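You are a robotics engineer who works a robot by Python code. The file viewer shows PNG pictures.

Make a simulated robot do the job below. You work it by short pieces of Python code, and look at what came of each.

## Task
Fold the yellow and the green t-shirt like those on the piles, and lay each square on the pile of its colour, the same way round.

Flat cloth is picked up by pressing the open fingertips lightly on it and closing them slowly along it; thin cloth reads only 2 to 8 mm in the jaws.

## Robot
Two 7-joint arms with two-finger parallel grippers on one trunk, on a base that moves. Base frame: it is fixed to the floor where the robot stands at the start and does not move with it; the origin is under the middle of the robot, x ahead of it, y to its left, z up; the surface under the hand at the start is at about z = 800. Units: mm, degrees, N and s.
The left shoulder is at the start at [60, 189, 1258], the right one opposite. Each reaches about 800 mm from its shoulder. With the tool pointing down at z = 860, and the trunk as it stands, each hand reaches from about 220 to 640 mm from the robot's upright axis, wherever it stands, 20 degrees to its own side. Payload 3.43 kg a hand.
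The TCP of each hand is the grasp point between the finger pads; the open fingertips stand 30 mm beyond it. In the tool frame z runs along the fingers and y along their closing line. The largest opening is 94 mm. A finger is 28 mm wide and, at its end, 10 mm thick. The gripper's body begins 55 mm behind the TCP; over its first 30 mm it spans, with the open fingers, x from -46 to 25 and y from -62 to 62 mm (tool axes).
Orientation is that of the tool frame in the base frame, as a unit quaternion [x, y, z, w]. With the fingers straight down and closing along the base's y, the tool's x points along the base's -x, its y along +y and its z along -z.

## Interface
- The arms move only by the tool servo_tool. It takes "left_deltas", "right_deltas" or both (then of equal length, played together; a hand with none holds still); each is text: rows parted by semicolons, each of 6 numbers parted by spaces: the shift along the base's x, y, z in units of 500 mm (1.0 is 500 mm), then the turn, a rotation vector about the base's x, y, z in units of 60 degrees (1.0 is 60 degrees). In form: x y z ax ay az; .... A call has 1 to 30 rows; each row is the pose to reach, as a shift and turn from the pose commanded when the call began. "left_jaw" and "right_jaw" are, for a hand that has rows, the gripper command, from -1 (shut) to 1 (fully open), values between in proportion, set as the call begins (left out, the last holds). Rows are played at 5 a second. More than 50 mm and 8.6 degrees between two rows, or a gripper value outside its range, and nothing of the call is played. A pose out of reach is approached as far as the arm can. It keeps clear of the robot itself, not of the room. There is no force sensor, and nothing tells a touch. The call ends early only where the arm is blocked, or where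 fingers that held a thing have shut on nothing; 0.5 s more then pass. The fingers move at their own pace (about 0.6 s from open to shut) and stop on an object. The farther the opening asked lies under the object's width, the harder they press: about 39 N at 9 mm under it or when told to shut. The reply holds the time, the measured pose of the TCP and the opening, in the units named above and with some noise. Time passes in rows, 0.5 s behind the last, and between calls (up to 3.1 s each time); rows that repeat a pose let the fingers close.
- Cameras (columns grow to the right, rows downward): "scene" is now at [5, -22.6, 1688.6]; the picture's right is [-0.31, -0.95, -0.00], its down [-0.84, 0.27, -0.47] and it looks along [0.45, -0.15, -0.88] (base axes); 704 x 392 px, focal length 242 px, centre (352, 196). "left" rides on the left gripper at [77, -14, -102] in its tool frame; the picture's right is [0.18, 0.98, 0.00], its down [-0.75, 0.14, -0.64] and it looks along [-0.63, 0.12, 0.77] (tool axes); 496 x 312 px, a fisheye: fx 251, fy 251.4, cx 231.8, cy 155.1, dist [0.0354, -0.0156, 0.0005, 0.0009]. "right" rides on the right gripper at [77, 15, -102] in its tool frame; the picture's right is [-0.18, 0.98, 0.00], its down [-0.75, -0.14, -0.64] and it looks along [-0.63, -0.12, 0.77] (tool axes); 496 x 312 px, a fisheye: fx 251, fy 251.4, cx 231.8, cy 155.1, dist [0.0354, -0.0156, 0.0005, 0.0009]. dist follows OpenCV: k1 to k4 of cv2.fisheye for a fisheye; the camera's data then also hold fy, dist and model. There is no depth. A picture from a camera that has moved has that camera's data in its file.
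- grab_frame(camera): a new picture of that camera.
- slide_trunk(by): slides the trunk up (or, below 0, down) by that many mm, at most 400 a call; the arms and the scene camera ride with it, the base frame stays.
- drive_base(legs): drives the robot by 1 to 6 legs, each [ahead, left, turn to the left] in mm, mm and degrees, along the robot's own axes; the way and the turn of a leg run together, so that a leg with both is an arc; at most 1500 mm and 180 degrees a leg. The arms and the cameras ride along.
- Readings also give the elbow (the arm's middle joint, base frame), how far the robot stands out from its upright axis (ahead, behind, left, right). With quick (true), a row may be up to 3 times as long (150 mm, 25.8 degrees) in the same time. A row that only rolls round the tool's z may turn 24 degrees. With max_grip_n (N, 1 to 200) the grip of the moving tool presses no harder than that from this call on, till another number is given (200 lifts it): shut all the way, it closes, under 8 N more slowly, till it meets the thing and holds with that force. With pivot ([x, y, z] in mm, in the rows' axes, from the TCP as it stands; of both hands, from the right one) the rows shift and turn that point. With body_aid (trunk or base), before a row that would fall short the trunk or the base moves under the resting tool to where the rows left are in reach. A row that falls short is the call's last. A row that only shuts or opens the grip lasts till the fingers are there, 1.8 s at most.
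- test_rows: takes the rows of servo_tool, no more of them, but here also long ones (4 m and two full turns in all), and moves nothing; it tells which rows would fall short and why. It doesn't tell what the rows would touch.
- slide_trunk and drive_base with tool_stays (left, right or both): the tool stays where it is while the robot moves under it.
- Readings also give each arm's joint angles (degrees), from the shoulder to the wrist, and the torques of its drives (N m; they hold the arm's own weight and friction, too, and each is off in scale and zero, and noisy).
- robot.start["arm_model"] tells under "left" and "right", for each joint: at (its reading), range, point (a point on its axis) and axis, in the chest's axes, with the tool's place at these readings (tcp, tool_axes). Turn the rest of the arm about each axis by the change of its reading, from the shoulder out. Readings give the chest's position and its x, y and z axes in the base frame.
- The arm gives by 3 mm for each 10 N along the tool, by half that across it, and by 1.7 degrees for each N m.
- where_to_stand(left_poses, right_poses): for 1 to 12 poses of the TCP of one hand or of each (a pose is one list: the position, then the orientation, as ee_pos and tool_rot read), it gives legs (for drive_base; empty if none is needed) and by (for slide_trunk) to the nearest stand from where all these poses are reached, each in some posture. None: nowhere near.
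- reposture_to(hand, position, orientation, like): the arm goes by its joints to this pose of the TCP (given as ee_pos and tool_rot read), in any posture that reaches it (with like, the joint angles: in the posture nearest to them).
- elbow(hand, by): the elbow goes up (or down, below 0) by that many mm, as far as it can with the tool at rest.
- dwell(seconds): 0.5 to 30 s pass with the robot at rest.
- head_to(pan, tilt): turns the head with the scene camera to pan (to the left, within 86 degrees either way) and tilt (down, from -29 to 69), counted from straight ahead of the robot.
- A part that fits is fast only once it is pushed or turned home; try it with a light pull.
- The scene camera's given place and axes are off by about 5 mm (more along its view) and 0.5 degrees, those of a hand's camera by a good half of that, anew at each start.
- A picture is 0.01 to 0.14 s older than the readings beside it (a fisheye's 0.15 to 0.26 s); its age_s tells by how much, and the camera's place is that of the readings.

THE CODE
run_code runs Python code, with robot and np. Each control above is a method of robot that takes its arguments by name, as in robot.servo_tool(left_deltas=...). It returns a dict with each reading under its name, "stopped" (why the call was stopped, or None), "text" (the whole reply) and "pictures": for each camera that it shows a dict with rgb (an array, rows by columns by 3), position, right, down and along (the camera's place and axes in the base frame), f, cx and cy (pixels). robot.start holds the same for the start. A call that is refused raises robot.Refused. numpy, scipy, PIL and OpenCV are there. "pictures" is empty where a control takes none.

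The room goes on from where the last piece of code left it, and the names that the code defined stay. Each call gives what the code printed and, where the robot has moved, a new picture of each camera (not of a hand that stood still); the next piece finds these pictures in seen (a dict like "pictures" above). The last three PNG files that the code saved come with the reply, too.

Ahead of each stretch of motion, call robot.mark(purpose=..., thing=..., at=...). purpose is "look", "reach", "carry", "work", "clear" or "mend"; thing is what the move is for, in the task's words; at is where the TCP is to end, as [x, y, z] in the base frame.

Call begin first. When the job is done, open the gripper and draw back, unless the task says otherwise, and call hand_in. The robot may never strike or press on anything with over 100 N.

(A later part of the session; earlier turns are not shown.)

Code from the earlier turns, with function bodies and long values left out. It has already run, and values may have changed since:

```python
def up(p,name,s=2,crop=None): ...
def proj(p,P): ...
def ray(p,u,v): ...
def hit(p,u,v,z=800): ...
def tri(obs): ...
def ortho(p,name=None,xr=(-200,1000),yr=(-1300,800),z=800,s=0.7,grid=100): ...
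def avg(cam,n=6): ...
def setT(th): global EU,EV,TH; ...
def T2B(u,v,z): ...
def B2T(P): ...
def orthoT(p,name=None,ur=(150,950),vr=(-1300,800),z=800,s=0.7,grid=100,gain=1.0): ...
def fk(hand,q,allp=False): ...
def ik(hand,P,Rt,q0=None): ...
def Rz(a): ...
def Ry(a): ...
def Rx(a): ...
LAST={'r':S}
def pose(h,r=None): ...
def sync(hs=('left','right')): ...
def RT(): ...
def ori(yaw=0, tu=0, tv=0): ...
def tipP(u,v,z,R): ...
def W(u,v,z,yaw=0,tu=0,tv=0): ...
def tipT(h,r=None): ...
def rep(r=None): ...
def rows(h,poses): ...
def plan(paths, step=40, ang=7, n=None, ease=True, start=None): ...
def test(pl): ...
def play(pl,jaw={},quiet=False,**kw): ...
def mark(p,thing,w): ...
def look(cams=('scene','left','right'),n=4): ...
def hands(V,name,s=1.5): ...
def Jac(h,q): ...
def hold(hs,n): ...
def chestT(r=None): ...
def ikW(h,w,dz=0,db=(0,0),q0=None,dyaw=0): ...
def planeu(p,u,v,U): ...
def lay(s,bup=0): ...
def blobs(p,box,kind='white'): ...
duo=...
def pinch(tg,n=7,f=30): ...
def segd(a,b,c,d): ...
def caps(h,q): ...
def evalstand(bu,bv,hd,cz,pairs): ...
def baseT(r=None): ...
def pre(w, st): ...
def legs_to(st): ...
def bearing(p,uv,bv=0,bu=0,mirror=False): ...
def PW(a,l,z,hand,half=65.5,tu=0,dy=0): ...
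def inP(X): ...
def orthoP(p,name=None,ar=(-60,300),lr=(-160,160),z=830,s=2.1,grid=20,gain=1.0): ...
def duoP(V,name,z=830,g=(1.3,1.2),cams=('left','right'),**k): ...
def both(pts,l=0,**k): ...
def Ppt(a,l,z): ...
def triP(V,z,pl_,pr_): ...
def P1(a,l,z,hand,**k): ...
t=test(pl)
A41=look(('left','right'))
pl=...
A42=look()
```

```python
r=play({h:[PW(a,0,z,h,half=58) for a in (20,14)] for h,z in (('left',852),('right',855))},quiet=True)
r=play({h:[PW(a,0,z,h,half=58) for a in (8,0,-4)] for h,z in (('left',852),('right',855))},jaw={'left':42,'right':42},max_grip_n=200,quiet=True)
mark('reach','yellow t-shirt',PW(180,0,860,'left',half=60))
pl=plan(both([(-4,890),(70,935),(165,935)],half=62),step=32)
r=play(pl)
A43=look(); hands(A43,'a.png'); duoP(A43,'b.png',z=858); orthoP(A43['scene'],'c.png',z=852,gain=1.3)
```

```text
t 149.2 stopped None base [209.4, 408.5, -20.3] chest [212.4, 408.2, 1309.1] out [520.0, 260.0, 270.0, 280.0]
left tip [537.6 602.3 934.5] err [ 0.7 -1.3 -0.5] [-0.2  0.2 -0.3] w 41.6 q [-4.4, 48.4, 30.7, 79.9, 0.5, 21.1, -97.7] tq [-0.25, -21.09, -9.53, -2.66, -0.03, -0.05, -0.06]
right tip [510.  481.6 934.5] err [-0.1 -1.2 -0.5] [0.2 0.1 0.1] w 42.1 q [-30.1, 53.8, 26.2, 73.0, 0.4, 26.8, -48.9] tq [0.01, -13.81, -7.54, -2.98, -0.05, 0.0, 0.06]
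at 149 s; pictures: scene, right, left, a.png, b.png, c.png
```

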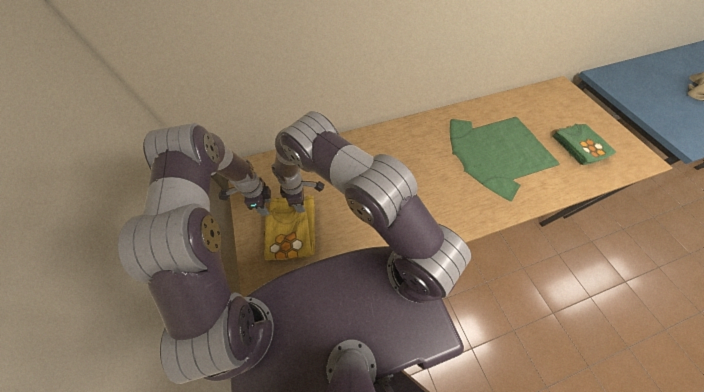

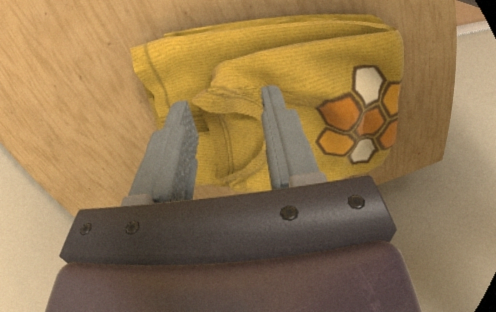

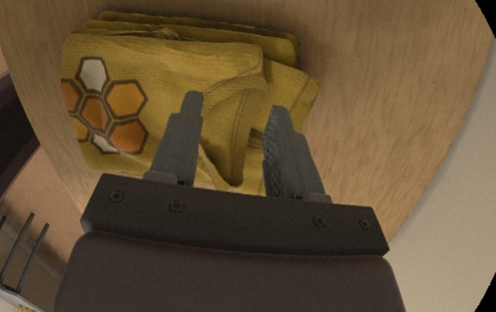

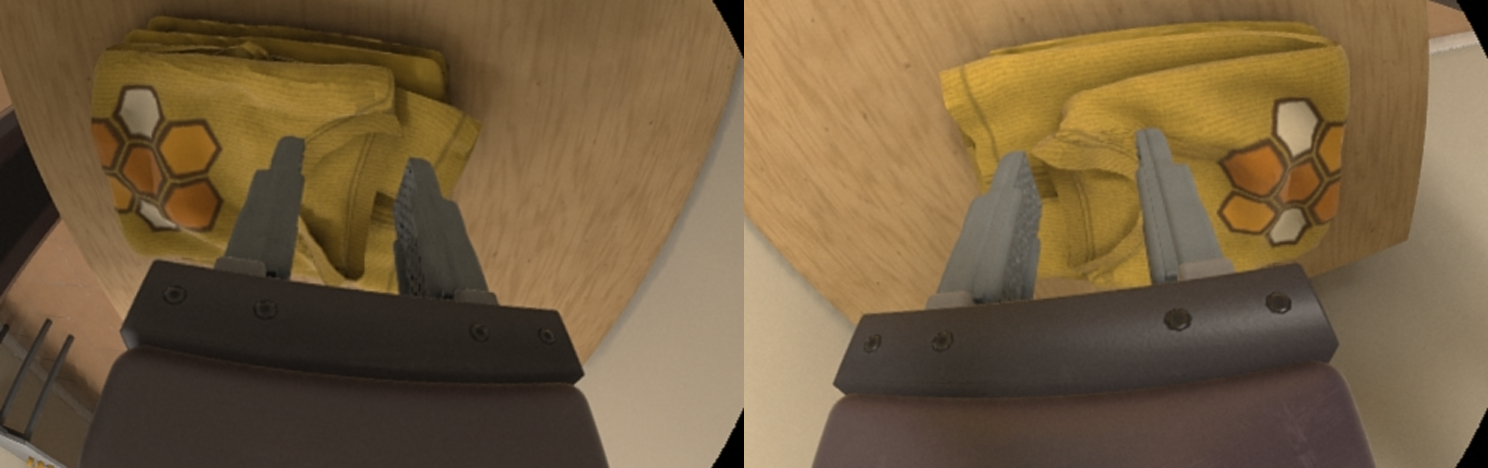

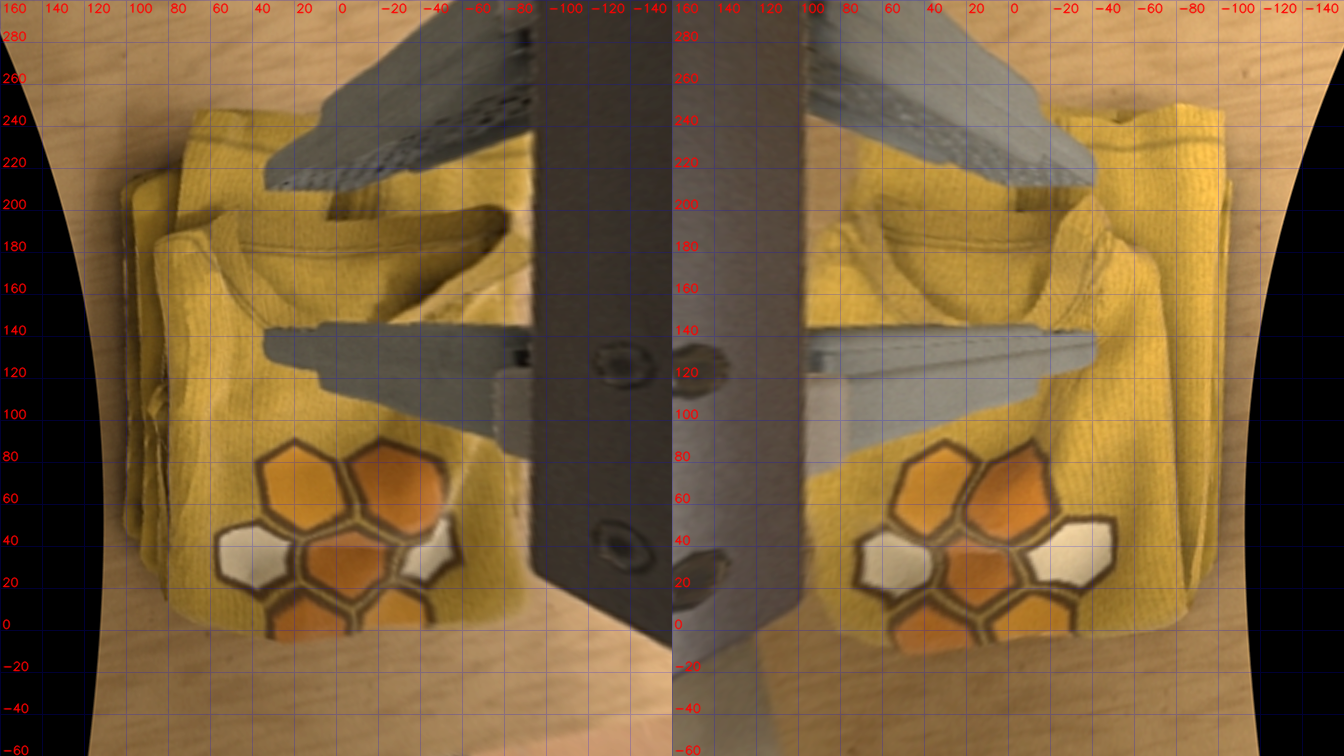

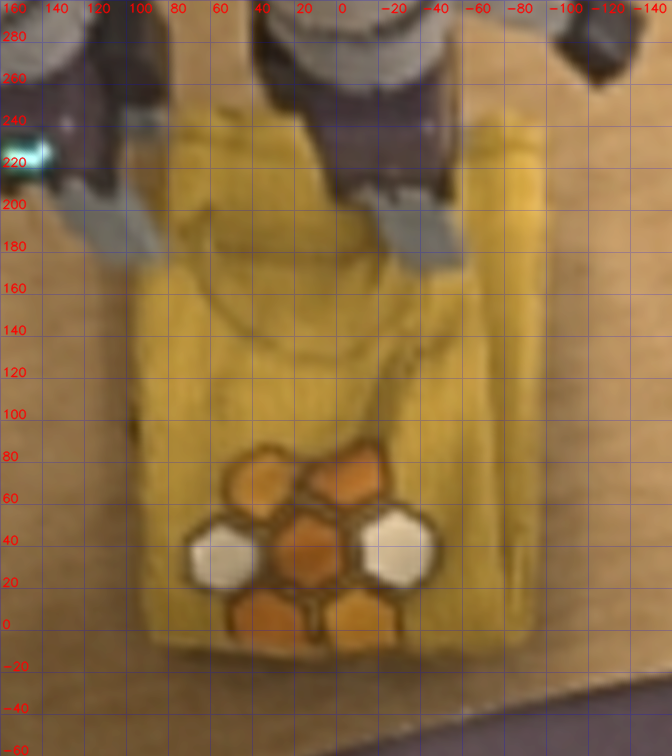

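```python
print('L neck',triP(A43,858,(199,52),(206,64)),'L shoulder',triP(A43,858,(190,66),(192,80)),'R neck',triP(A43,858,(197,-80),(208,-38)),'print',triP(A43,858,(31,-5),(30,12)),'hem gap',triP(A43,858,(205,3),(205,-4)))
mark('mend','yellow t-shirt',P1(182,68,853,'left'))
pl=plan({'left':[P1(180,68,885,'left'),P1(181,68,853,'left')],'right':[P1(182,-54,890,'right'),P1(183,-54,858,'right')]},step=20)
r=play(pl)
r=play(hold(('left','right'),7),jaw={'left':0,'right':0},max_grip_n=20)
A44=look(('left','right')); hands(A44,'a.png'); duoP(A44,'b.png',z=852)
```

```text
L neck (array([200.4,  55.1, 866.5]), array([3.2, 3.2])) L shoulder (array([189.1,  69.4, 868. ]), array([0.9, 0.9])) R neck (array([195.6, -52. , 885.9]), array([4.6, 4.6])) print (array([ 37.5,   3.1, 870. ]), array([0.4, 0.4])) hem gap (array([ 2.064e+02, -5.000e-01,  8.527e+02]), array([0., 0.]))
t 150.8 stopped None base [209.4, 408.5, -20.3] chest [212.4, 408.4, 1309.1] out [540.0, 260.0, 270.0, 280.0]
left tip [554.5 605.3 853.1] err [ 0.6 -0.9  0.1] [ 0.2  0.1 -0.2] w 41.6 q [-4.1, 65.3, 28.3, 66.1, -0.7, 20.3, -96.9] tq [-0.85, -21.29, -9.73, -2.84, -0.12, 0.13, 0.02]
right tip [529.6 486.1 857.7] err [ 0.2 -0.6 -0.3] [0.1 0.1 0.1] w 42.1 q [-29.4, 70.9, 22.6, 58.7, 0.3, 27.6, -49.5] tq [0.16, -14.37, -7.4, -2.96, 0.03, -0.01, 0.04]
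t 153.9 stopped None base [209.4, 408.5, -20.3] chest [212.3, 408.4, 1309.1] out [540.0, 260.0, 270.0, 280.0]
left tip [554.7 605.  852.9] err [ 0.9 -1.2 -0.1] [-0.   0.2 -0.1] w 2.7 q [-3.9, 65.4, 28.2, 66.0, 0.3, 20.4, -97.9] tq [-0.44, -21.66, -9.43, -2.83, -0.1, 0.06, -0.04]
right tip [529.2 485.6 857.9] err [-0.1 -1.2 -0.1] [0.3 0.2 0.3] w 3.5 q [-29.3, 70.7, 22.7, 59.0, 0.7, 27.5, -50.1] tq [0.31, -13.93, -7.37, -3.12, -0.01, 0.07, 0.01]
at 154 s; pictures: scene, right, left, a.png, b.png
```

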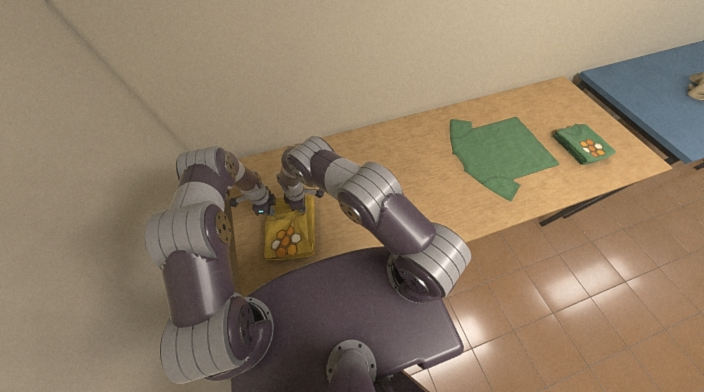

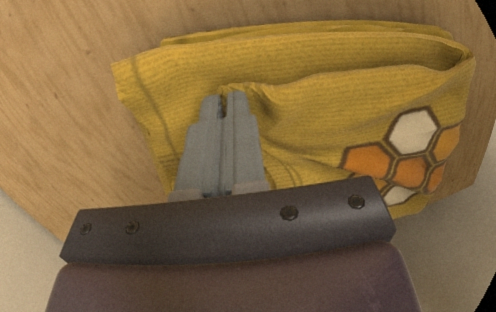

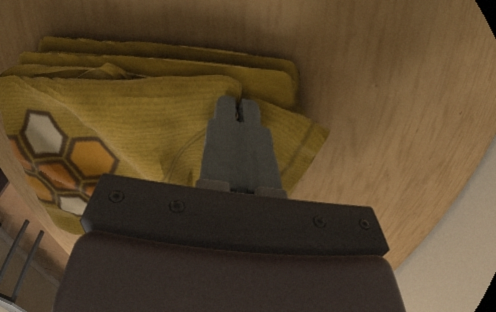

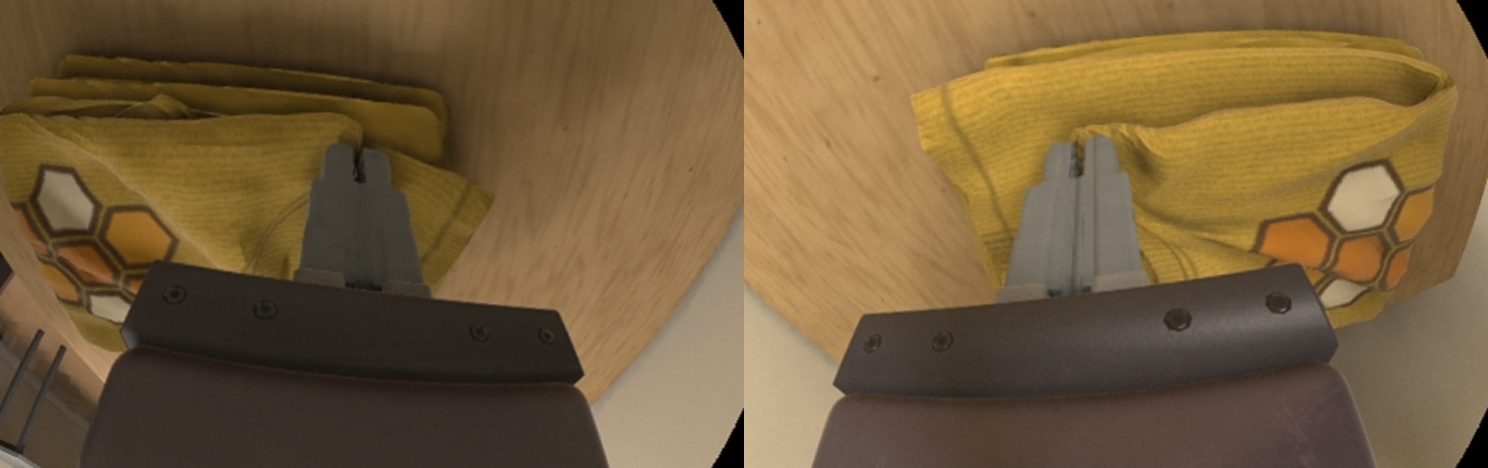

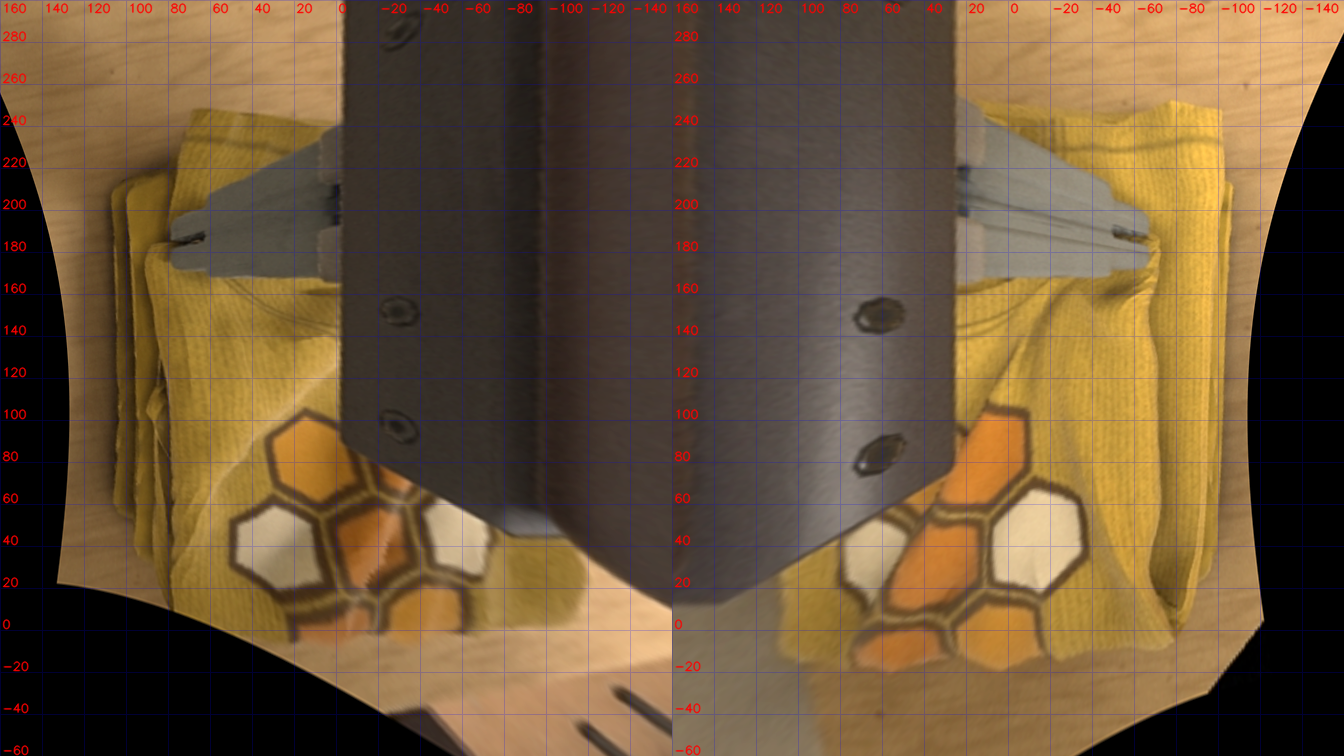

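```python
mark('mend','yellow t-shirt',P1(213,68,860,'left'))
pl=plan({'left':[P1(188,68,872,'left'),P1(206,68,872,'left'),P1(215,68,860,'left')],'right':[P1(184,-57,876,'right'),P1(198,-63,876,'right'),P1(207,-66,863,'right')]},step=11)
r=play(pl)
A45=look(); hands(A45,'a.png'); duoP(A45,'b.png',z=852); orthoP(A45['scene'],'c.png',z=852,gain=1.3)
```

```text
t 155.7 stopped None base [209.4, 408.5, -20.3] chest [212.7, 408.2, 1309.1] out [580.0, 260.0, 270.0, 280.0]
left tip [588.  597.3 859.7] err [ 1.  -1.4 -0.3] [-0.2  0.2 -0.1] w 2.7 q [-4.5, 69.8, 23.4, 59.3, 0.3, 27.4, -97.5] tq [-0.1, -23.78, -9.99, -3.23, -0.23, -0.16, -0.02]
right tip [550.4 469.4 862.1] err [ 0.3 -0.5 -0.9] [0.3 0.2 0.3] w 3.5 q [-26.4, 72.1, 21.0, 56.6, 0.8, 30.1, -53.1] tq [0.9, -14.72, -7.42, -2.99, -0.17, 0.03, 0.05]
at 156 s; pictures: scene, right, left, a.png, b.png, c.png
```

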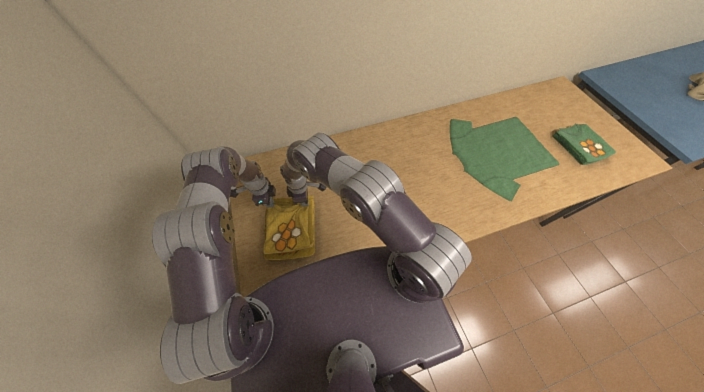

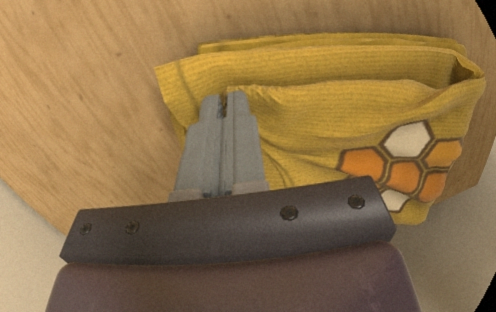

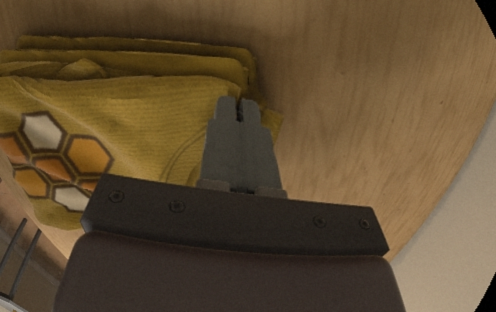

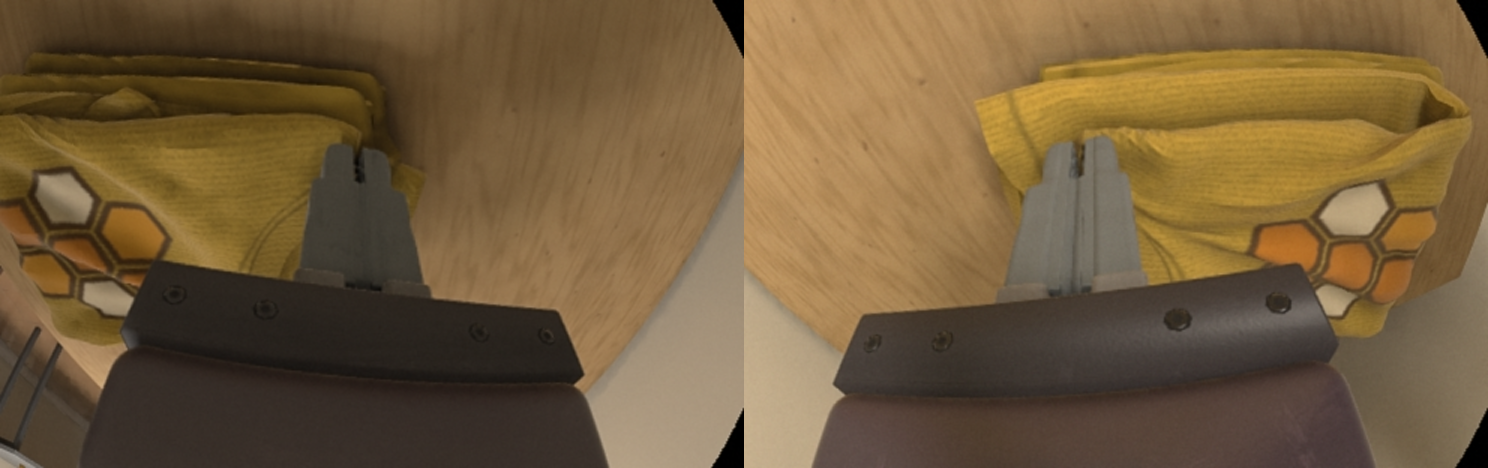

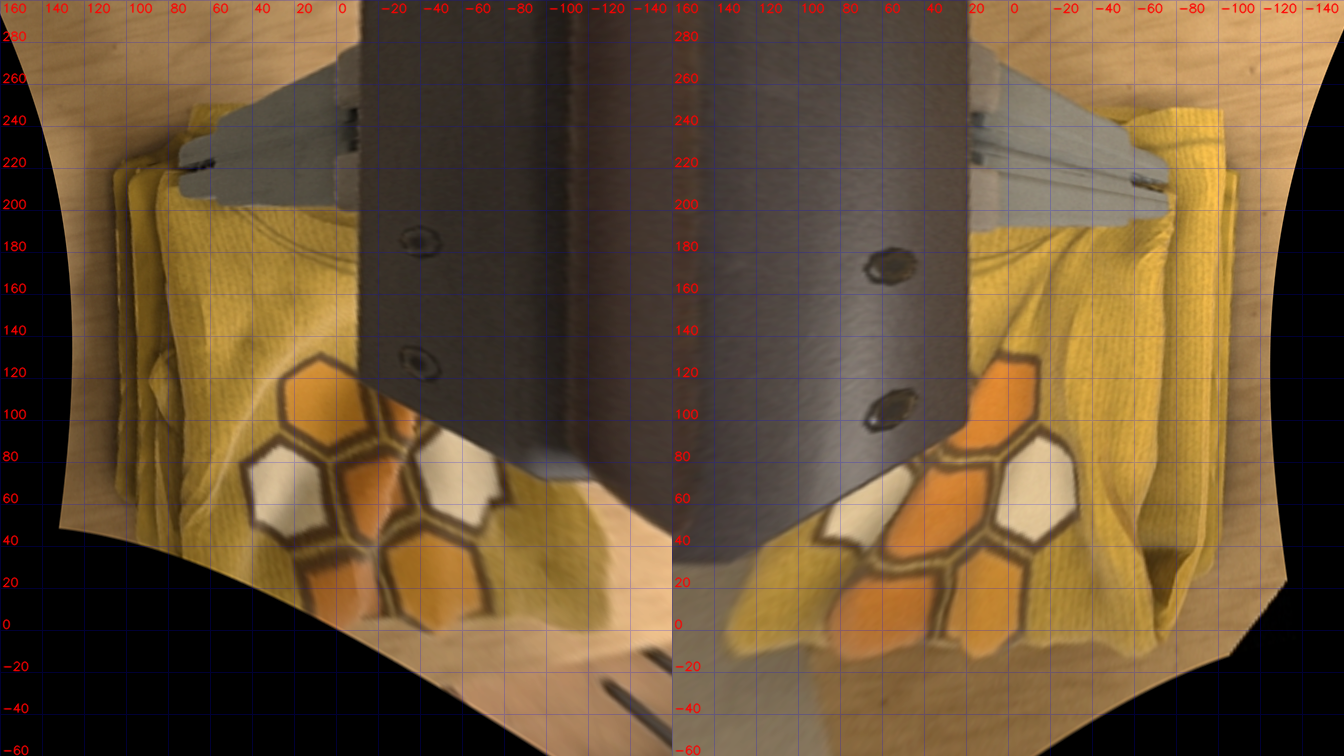

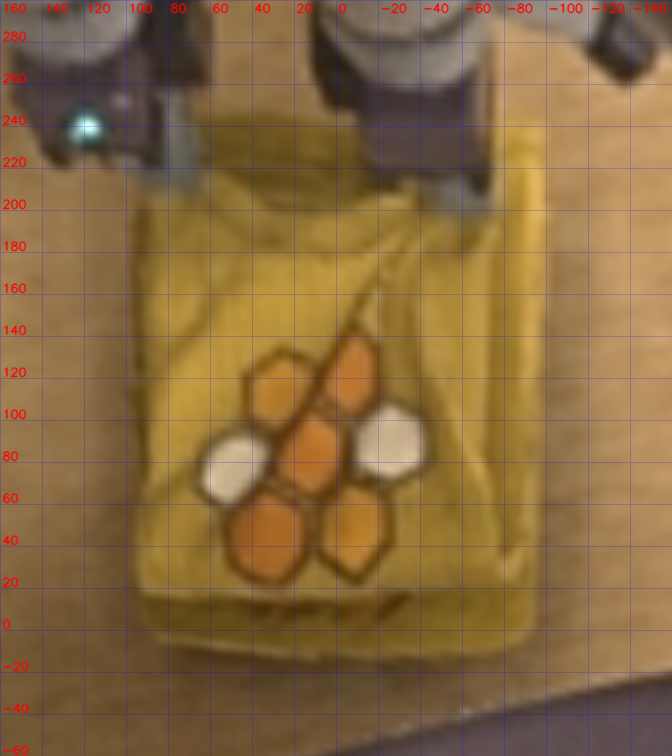

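```python
mark('clear','yellow t-shirt',PW(150,0,1000,'left',half=120))
r=play({'left':[P1(a,68,z,'left') for a,z in ((223,859),(234,859),(244,860))],'right':[P1(a,-66,z,'right') for a,z in ((215,862),(227,862),(240,863))]},jaw={'left':40,'right':40},max_grip_n=200,quiet=True)
pl=plan({'left':[P1(246,72,890,'left'),P1(200,125,990,'left')],'right':[P1(243,-70,893,'right'),P1(200,-125,990,'right')]},step=32)
r=play(pl)
A46=look(); hands(A46,'a.png'); duoP(A46,'b.png',z=858); orthoP(A46['scene'],'c.png',z=856,gain=1.3)
```

```text
t 158.8 stopped None base [209.4, 408.5, -20.3] chest [212.4, 408.5, 1304.7] out [570.0, 260.0, 320.0, 270.0]
left tip [585.9 657.1 989.3] err [ 1.1 -0.7 -0.7] [ 0.2 -0.1 -0.1] w 39.7 q [2.8, 50.6, 16.5, 80.6, -0.4, 32.1, -104.1] tq [-0.7, -21.28, -11.1, -3.91, -0.24, 0.14, 0.03]
right tip [530.4 413.1 989.4] err [-0.2 -0.6 -0.6] [0.1 0.1 0.2] w 40.5 q [-21.0, 43.1, 26.9, 80.1, 0.0, 29.9, -57.9] tq [0.38, -12.4, -8.36, -3.56, -0.07, 0.14, 0.05]
at 159 s; pictures: scene, right, left, a.png, b.png, c.png
```

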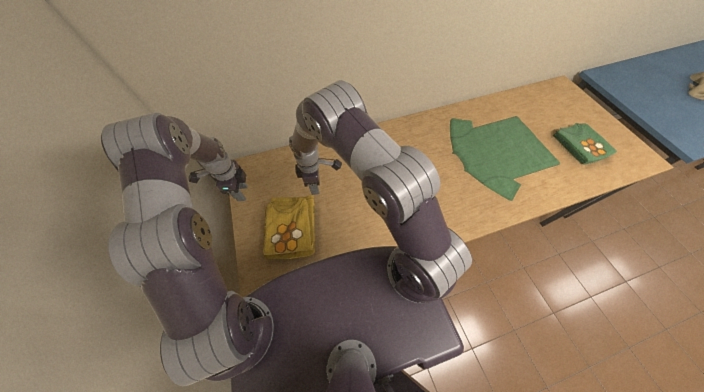

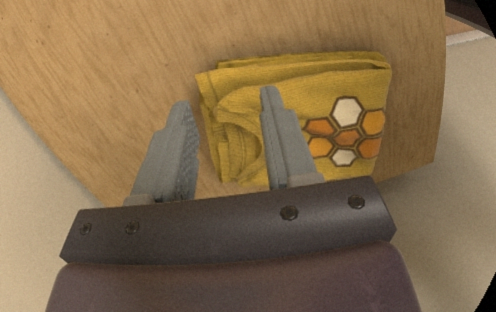

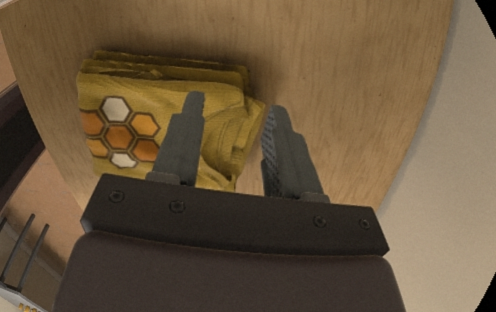

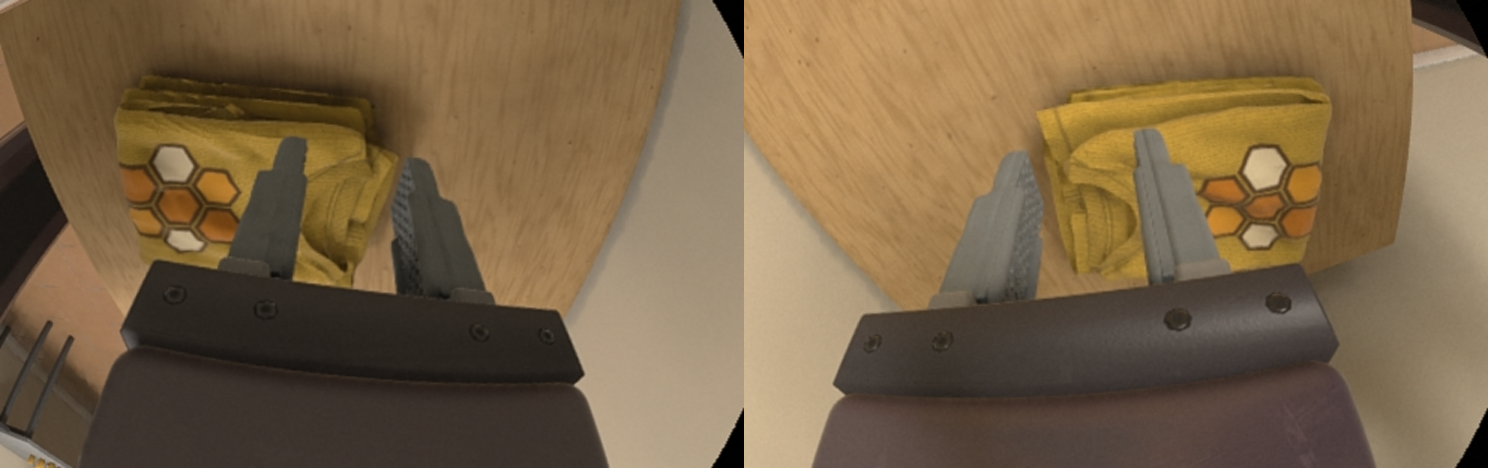

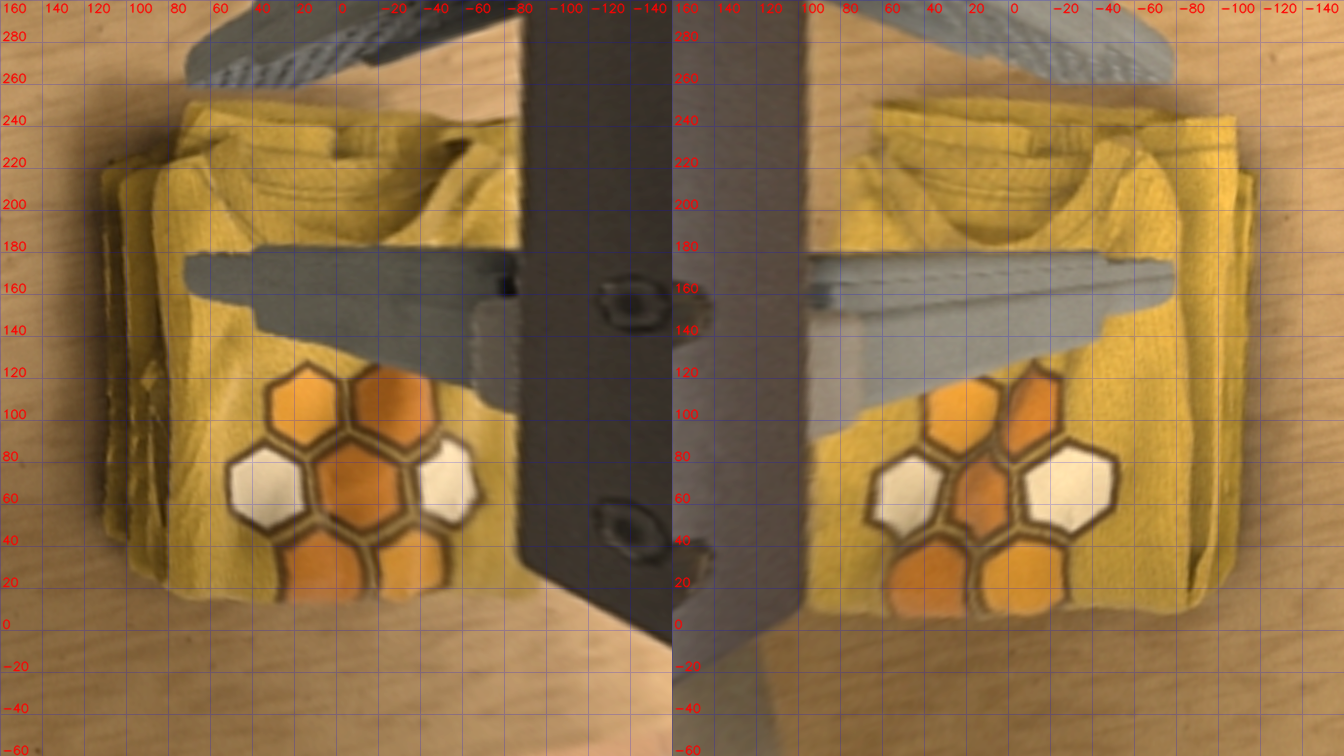

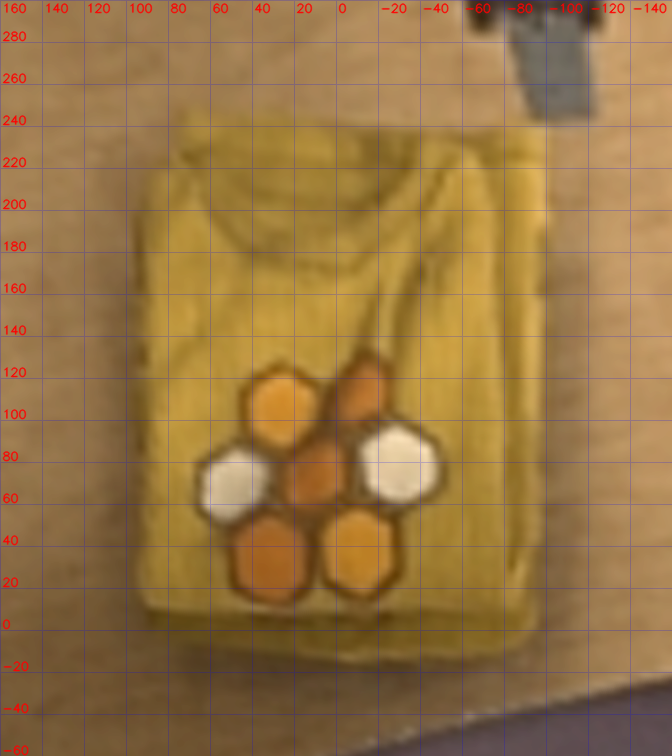

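```python
print('yellow print',triP(A46,858,(68,-10),(65,12)),triP(A46,858,(68,-54),(67,-29)),triP(A46,858,(68,34),(64,48)))
ST=(55,-542,0)
gl,gr=pre(W(319,-375,935,-59),ST),pre(W(407,-710,935,90),ST); print(B2T(gl[0]),B2T(gr[0]))
mark('reach','green t-shirt',W(319,-375,800,-59))
pl=plan({'left':[gl],'right':[gr]},step=45,ang=8)
t=test(pl)
if 'every row' in t['text']:
    r=play(pl,jaw={'left':36,'right':36})
    print(legs_to(ST))
    r=robot.drive_base(legs=legs_to(ST)); LAST['r']=r; sync(); rep(); print(baseT())
    G0=look(('scene',))
    orthoT(G0['scene'],'a.png',ur=(200,900),vr=(-1100,-150),s=1.5,z=803,grid=50,gain=1.15)
```

```text
yellow print (array([7.270e+01, 5.000e-01, 8.716e+02]), array([1.3, 1.3])) (array([ 74.5, -39.3, 873.4]), array([0.5, 0.5])) (array([ 70. ,  39. , 866.7]), array([1.8, 1.8]))
[330.56770762 616.5435222  965.        ] [412.12034708 279.91588371 965.        ]
8 rows: every row is in reach
t 160.9 stopped None base [209.4, 408.5, -20.3] chest [211.2, 408.2, 1304.9] out [400.0, 260.0, 270.0, 270.0]
left tip [331.6 615.4 935.1] err [ 1.  -1.1  0.1] [-0.  -0.1  0.2] w 35.6 q [-6.5, 31.3, 46.6, 118.1, -0.1, -16.1, -52.3] tq [-0.12, -12.95, -6.3, 0.09, -0.23, 0.18, -0.02]
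right tip [412.1 279.5 935.1] err [ 0.1 -0.5  0.1] [0.1 0.2 0.2] w 36.5 q [-3.8, 32.7, 44.4, 101.0, 2.4, 2.0, -88.8] tq [0.06, -9.06, -5.85, -0.93, -0.05, 0.01, 0.05]
[[1.1569520577428347, -996.6925443380808, 1.1000000000000014]]
t 165.9 stopped None base [-112.2, -526.0, -17.9] chest [-111.0, -532.7, 1304.8] out [400.0, 260.0, 260.0, 280.0]
left tip [ 329.2 -366.5  935.4] err [0. 0. 0.] [0. 0. 0.] w 35.6 q [-6.5, 31.3, 46.5, 118.0, -0.1, -16.0, -52.4] tq [0.08, -13.58, -5.89, 0.37, -0.11, 0.01, -0.07]
right tip [ 424.3 -698.9  934.2] err [0. 0. 0.] [0. 0. 0.] w 36.5 q [-3.8, 32.8, 44.5, 100.9, 2.5, 2.0, -88.8] tq [-0.09, -9.99, -5.8, -1.09, 0.01, 0.03, 0.06]
(np.float64(67.0248274438494), np.float64(-533.6408085089842), np.float64(1.3000000000000007))
at 166 s; pictures: scene, right, left, a.png
```

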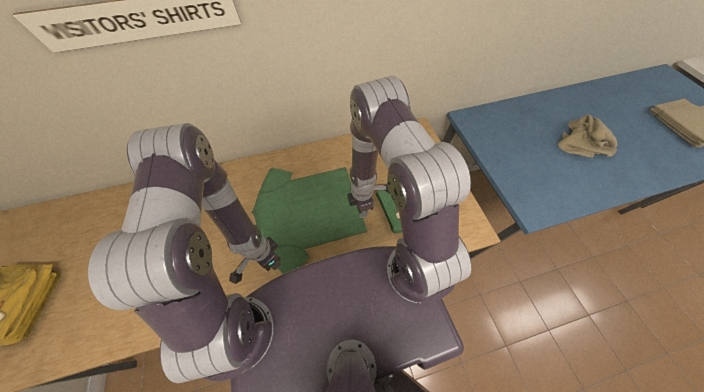

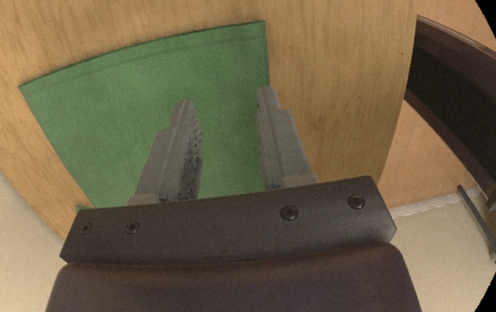

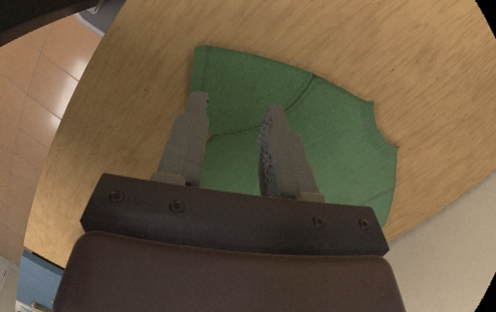

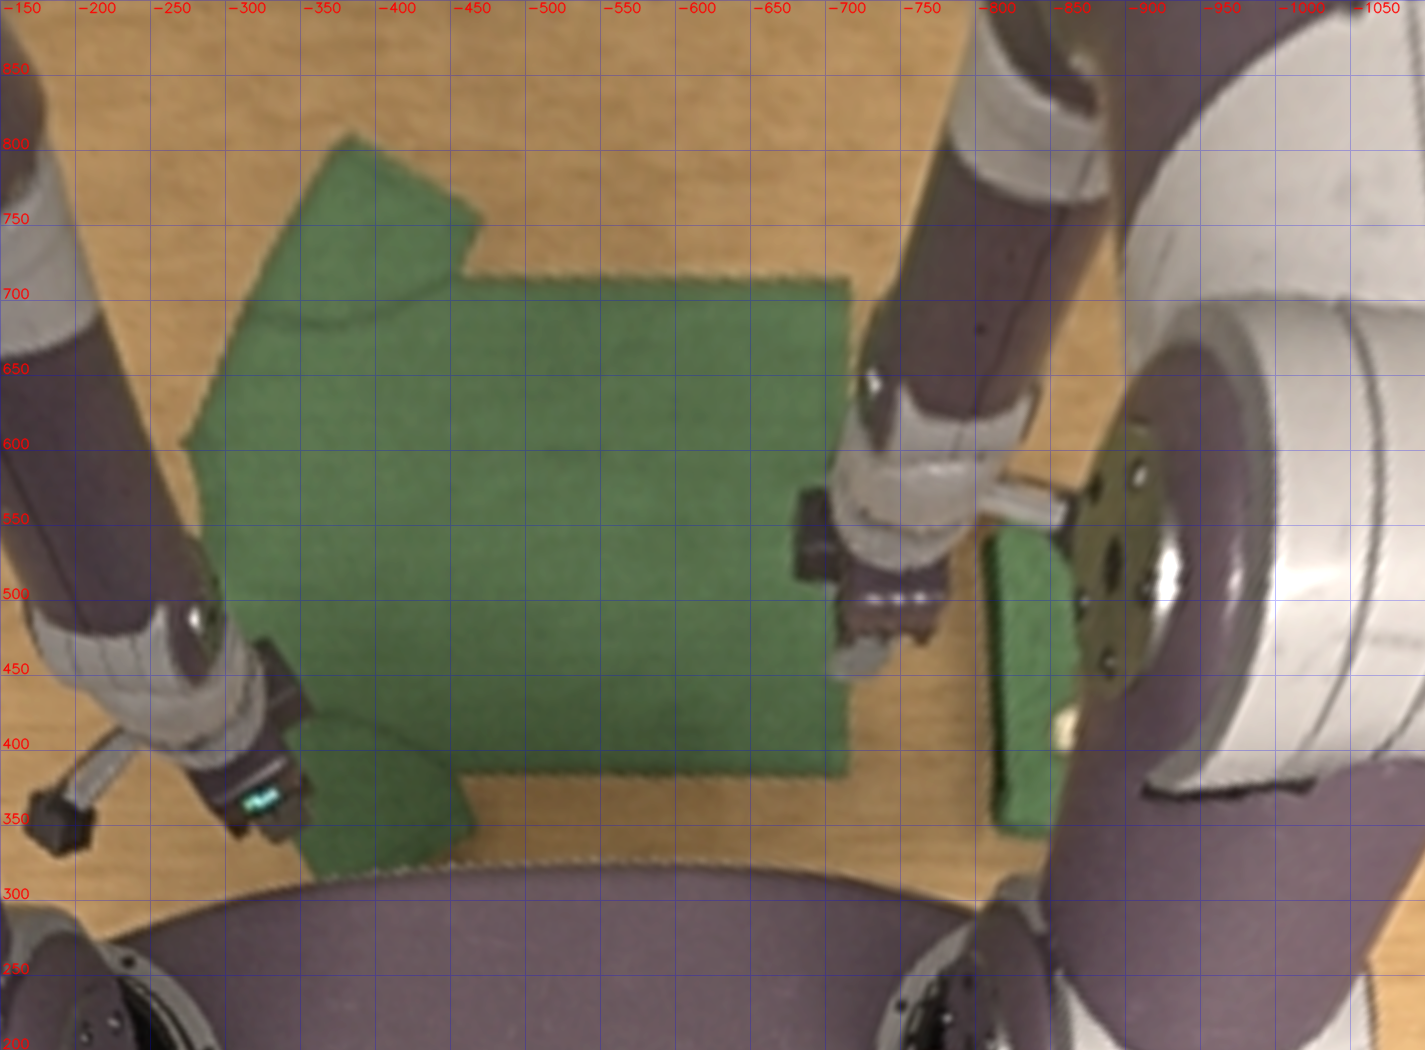

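```python
pl=plan({'left':[W(319,-375,838,-59)],'right':[W(407,-700,838,90)]},step=36)
r=play(pl)
G1=look(('left','right'))
duo(G1,'a.png',(380,-370),(470,-690),half=120,gl=1.5,gr=1.2)
```

```text
t 168.1 stopped None base [-112.1, -525.6, -17.9] chest [-110.0, -529.6, 1304.0] out [410.0, 260.0, 260.0, 270.0]
left tip [ 319.2 -371.9  837.3] err [ 0.   3.1 -0.7] [-0.1 -0.2  0.2] w 35.6 q [-8.9, 51.1, 51.7, 100.5, -0.3, -23.6, -51.1] tq [-0.52, -14.85, -4.52, 1.1, -0.06, 0.01, -0.04]
right tip [ 408.1 -697.7  838.6] err [1.1 2.5 0.6] [-0.3 -0.1  0.2] w 36.5 q [-4.2, 51.8, 45.8, 90.3, 2.0, -8.1, -86.6] tq [0.34, -10.19, -4.53, 0.06, 0.02, 0.04, 0.01]
at 168 s; pictures: scene, right, left, a.png
```

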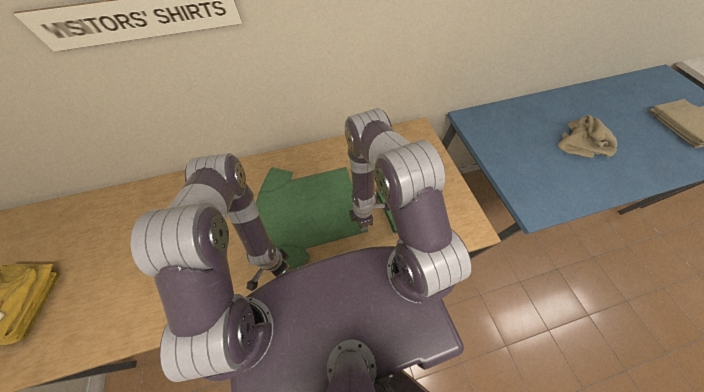

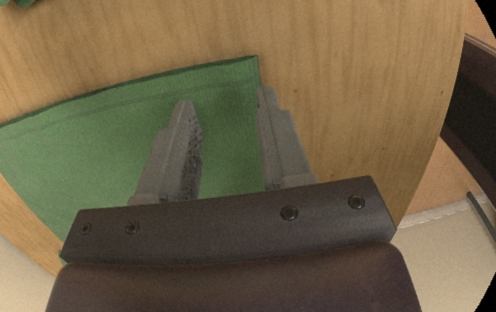

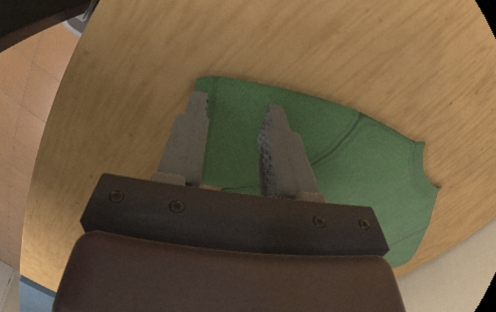

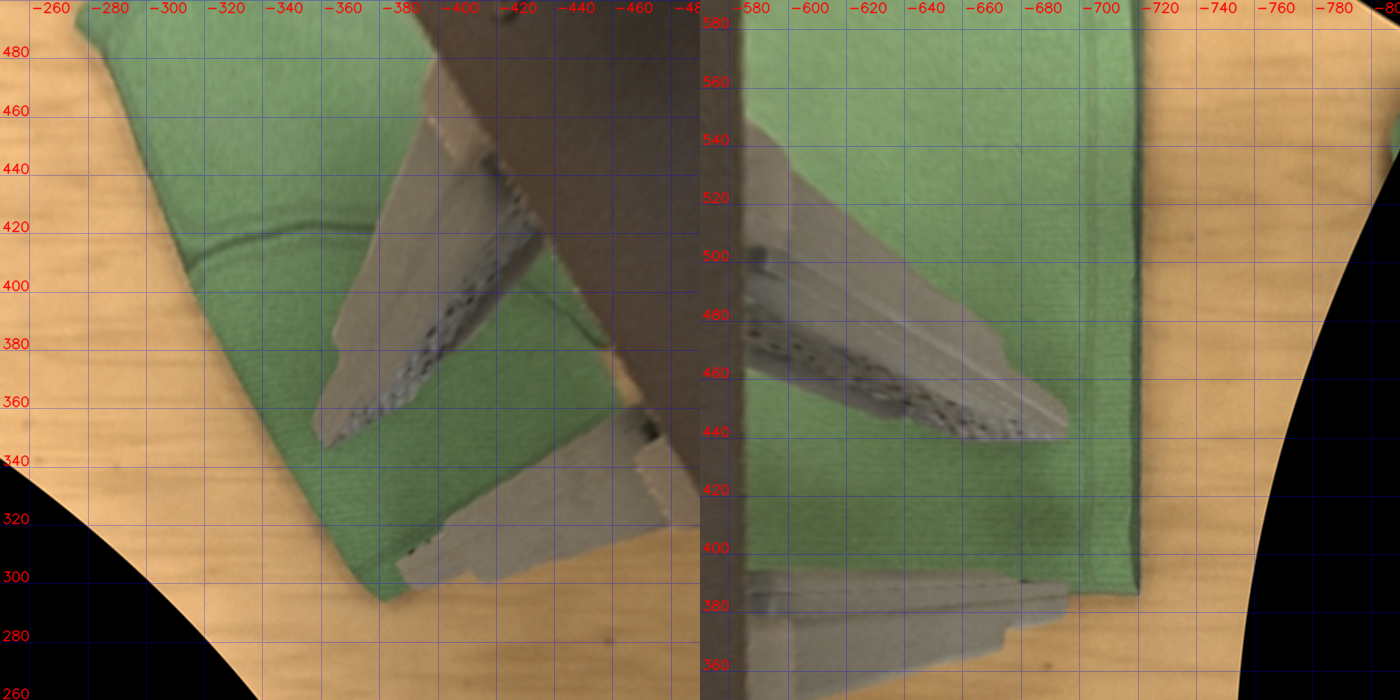

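```python
sync()
r=pinch({'left':W(317,-377,797.5,-61),'right':W(408,-702,799.5,90)})
G2=look()
hands(G2,'a.png')
orthoT(G2['scene'],'b.png',ur=(280,850),vr=(-850,-150),s=1.8,z=803,grid=50,gain=1.15)
```

```text
t 169.4 stopped None base [-112.0, -525.6, -17.9] chest [-110.9, -529.0, 1304.5] out [410.0, 260.0, 260.0, 280.0]
left tip [ 317.5 -376.9  800.4] err [0.5 0.2 2.9] [-0.1 -0.1  0. ] w 35.6 q [-10.6, 59.2, 51.6, 92.9, -0.2, -23.8, -51.7] tq [-0.99, -12.65, -3.11, 1.05, -0.31, 0.3, -0.01]
right tip [ 408.5 -701.5  802.7] err [0.4 0.4 3.2] [ 0.2 -0.3 -0.2] w 36.5 q [-2.9, 59.4, 45.7, 83.6, -1.2, -9.1, -84.2] tq [1.28, -7.69, -2.64, -0.06, 0.1, 0.1, 0.09]
t 172.1 stopped None base [-112.1, -525.6, -17.9] chest [-111.4, -529.3, 1304.0] out [410.0, 260.0, 260.0, 280.0]
left tip [ 317.  -377.5  800.1] err [ 0.  -0.3  2.6] [-0.4  0.   0. ] w 3.8 q [-10.4, 59.1, 51.6, 93.0, -0.8, -23.8, -51.4] tq [-0.09, -13.19, -3.3, 0.41, -0.02, -0.02, -0.03]
right tip [ 409.1 -701.7  802.9] err [1.  0.1 3.4] [ 0.5 -0.2 -0.2] w 4.1 q [-2.7, 59.4, 45.5, 83.6, -3.0, -8.7, -82.8] tq [1.0, -7.42, -2.65, 0.55, -0.03, 0.37, 0.08]
at 172 s; pictures: scene, right, left, a.png, b.png
```

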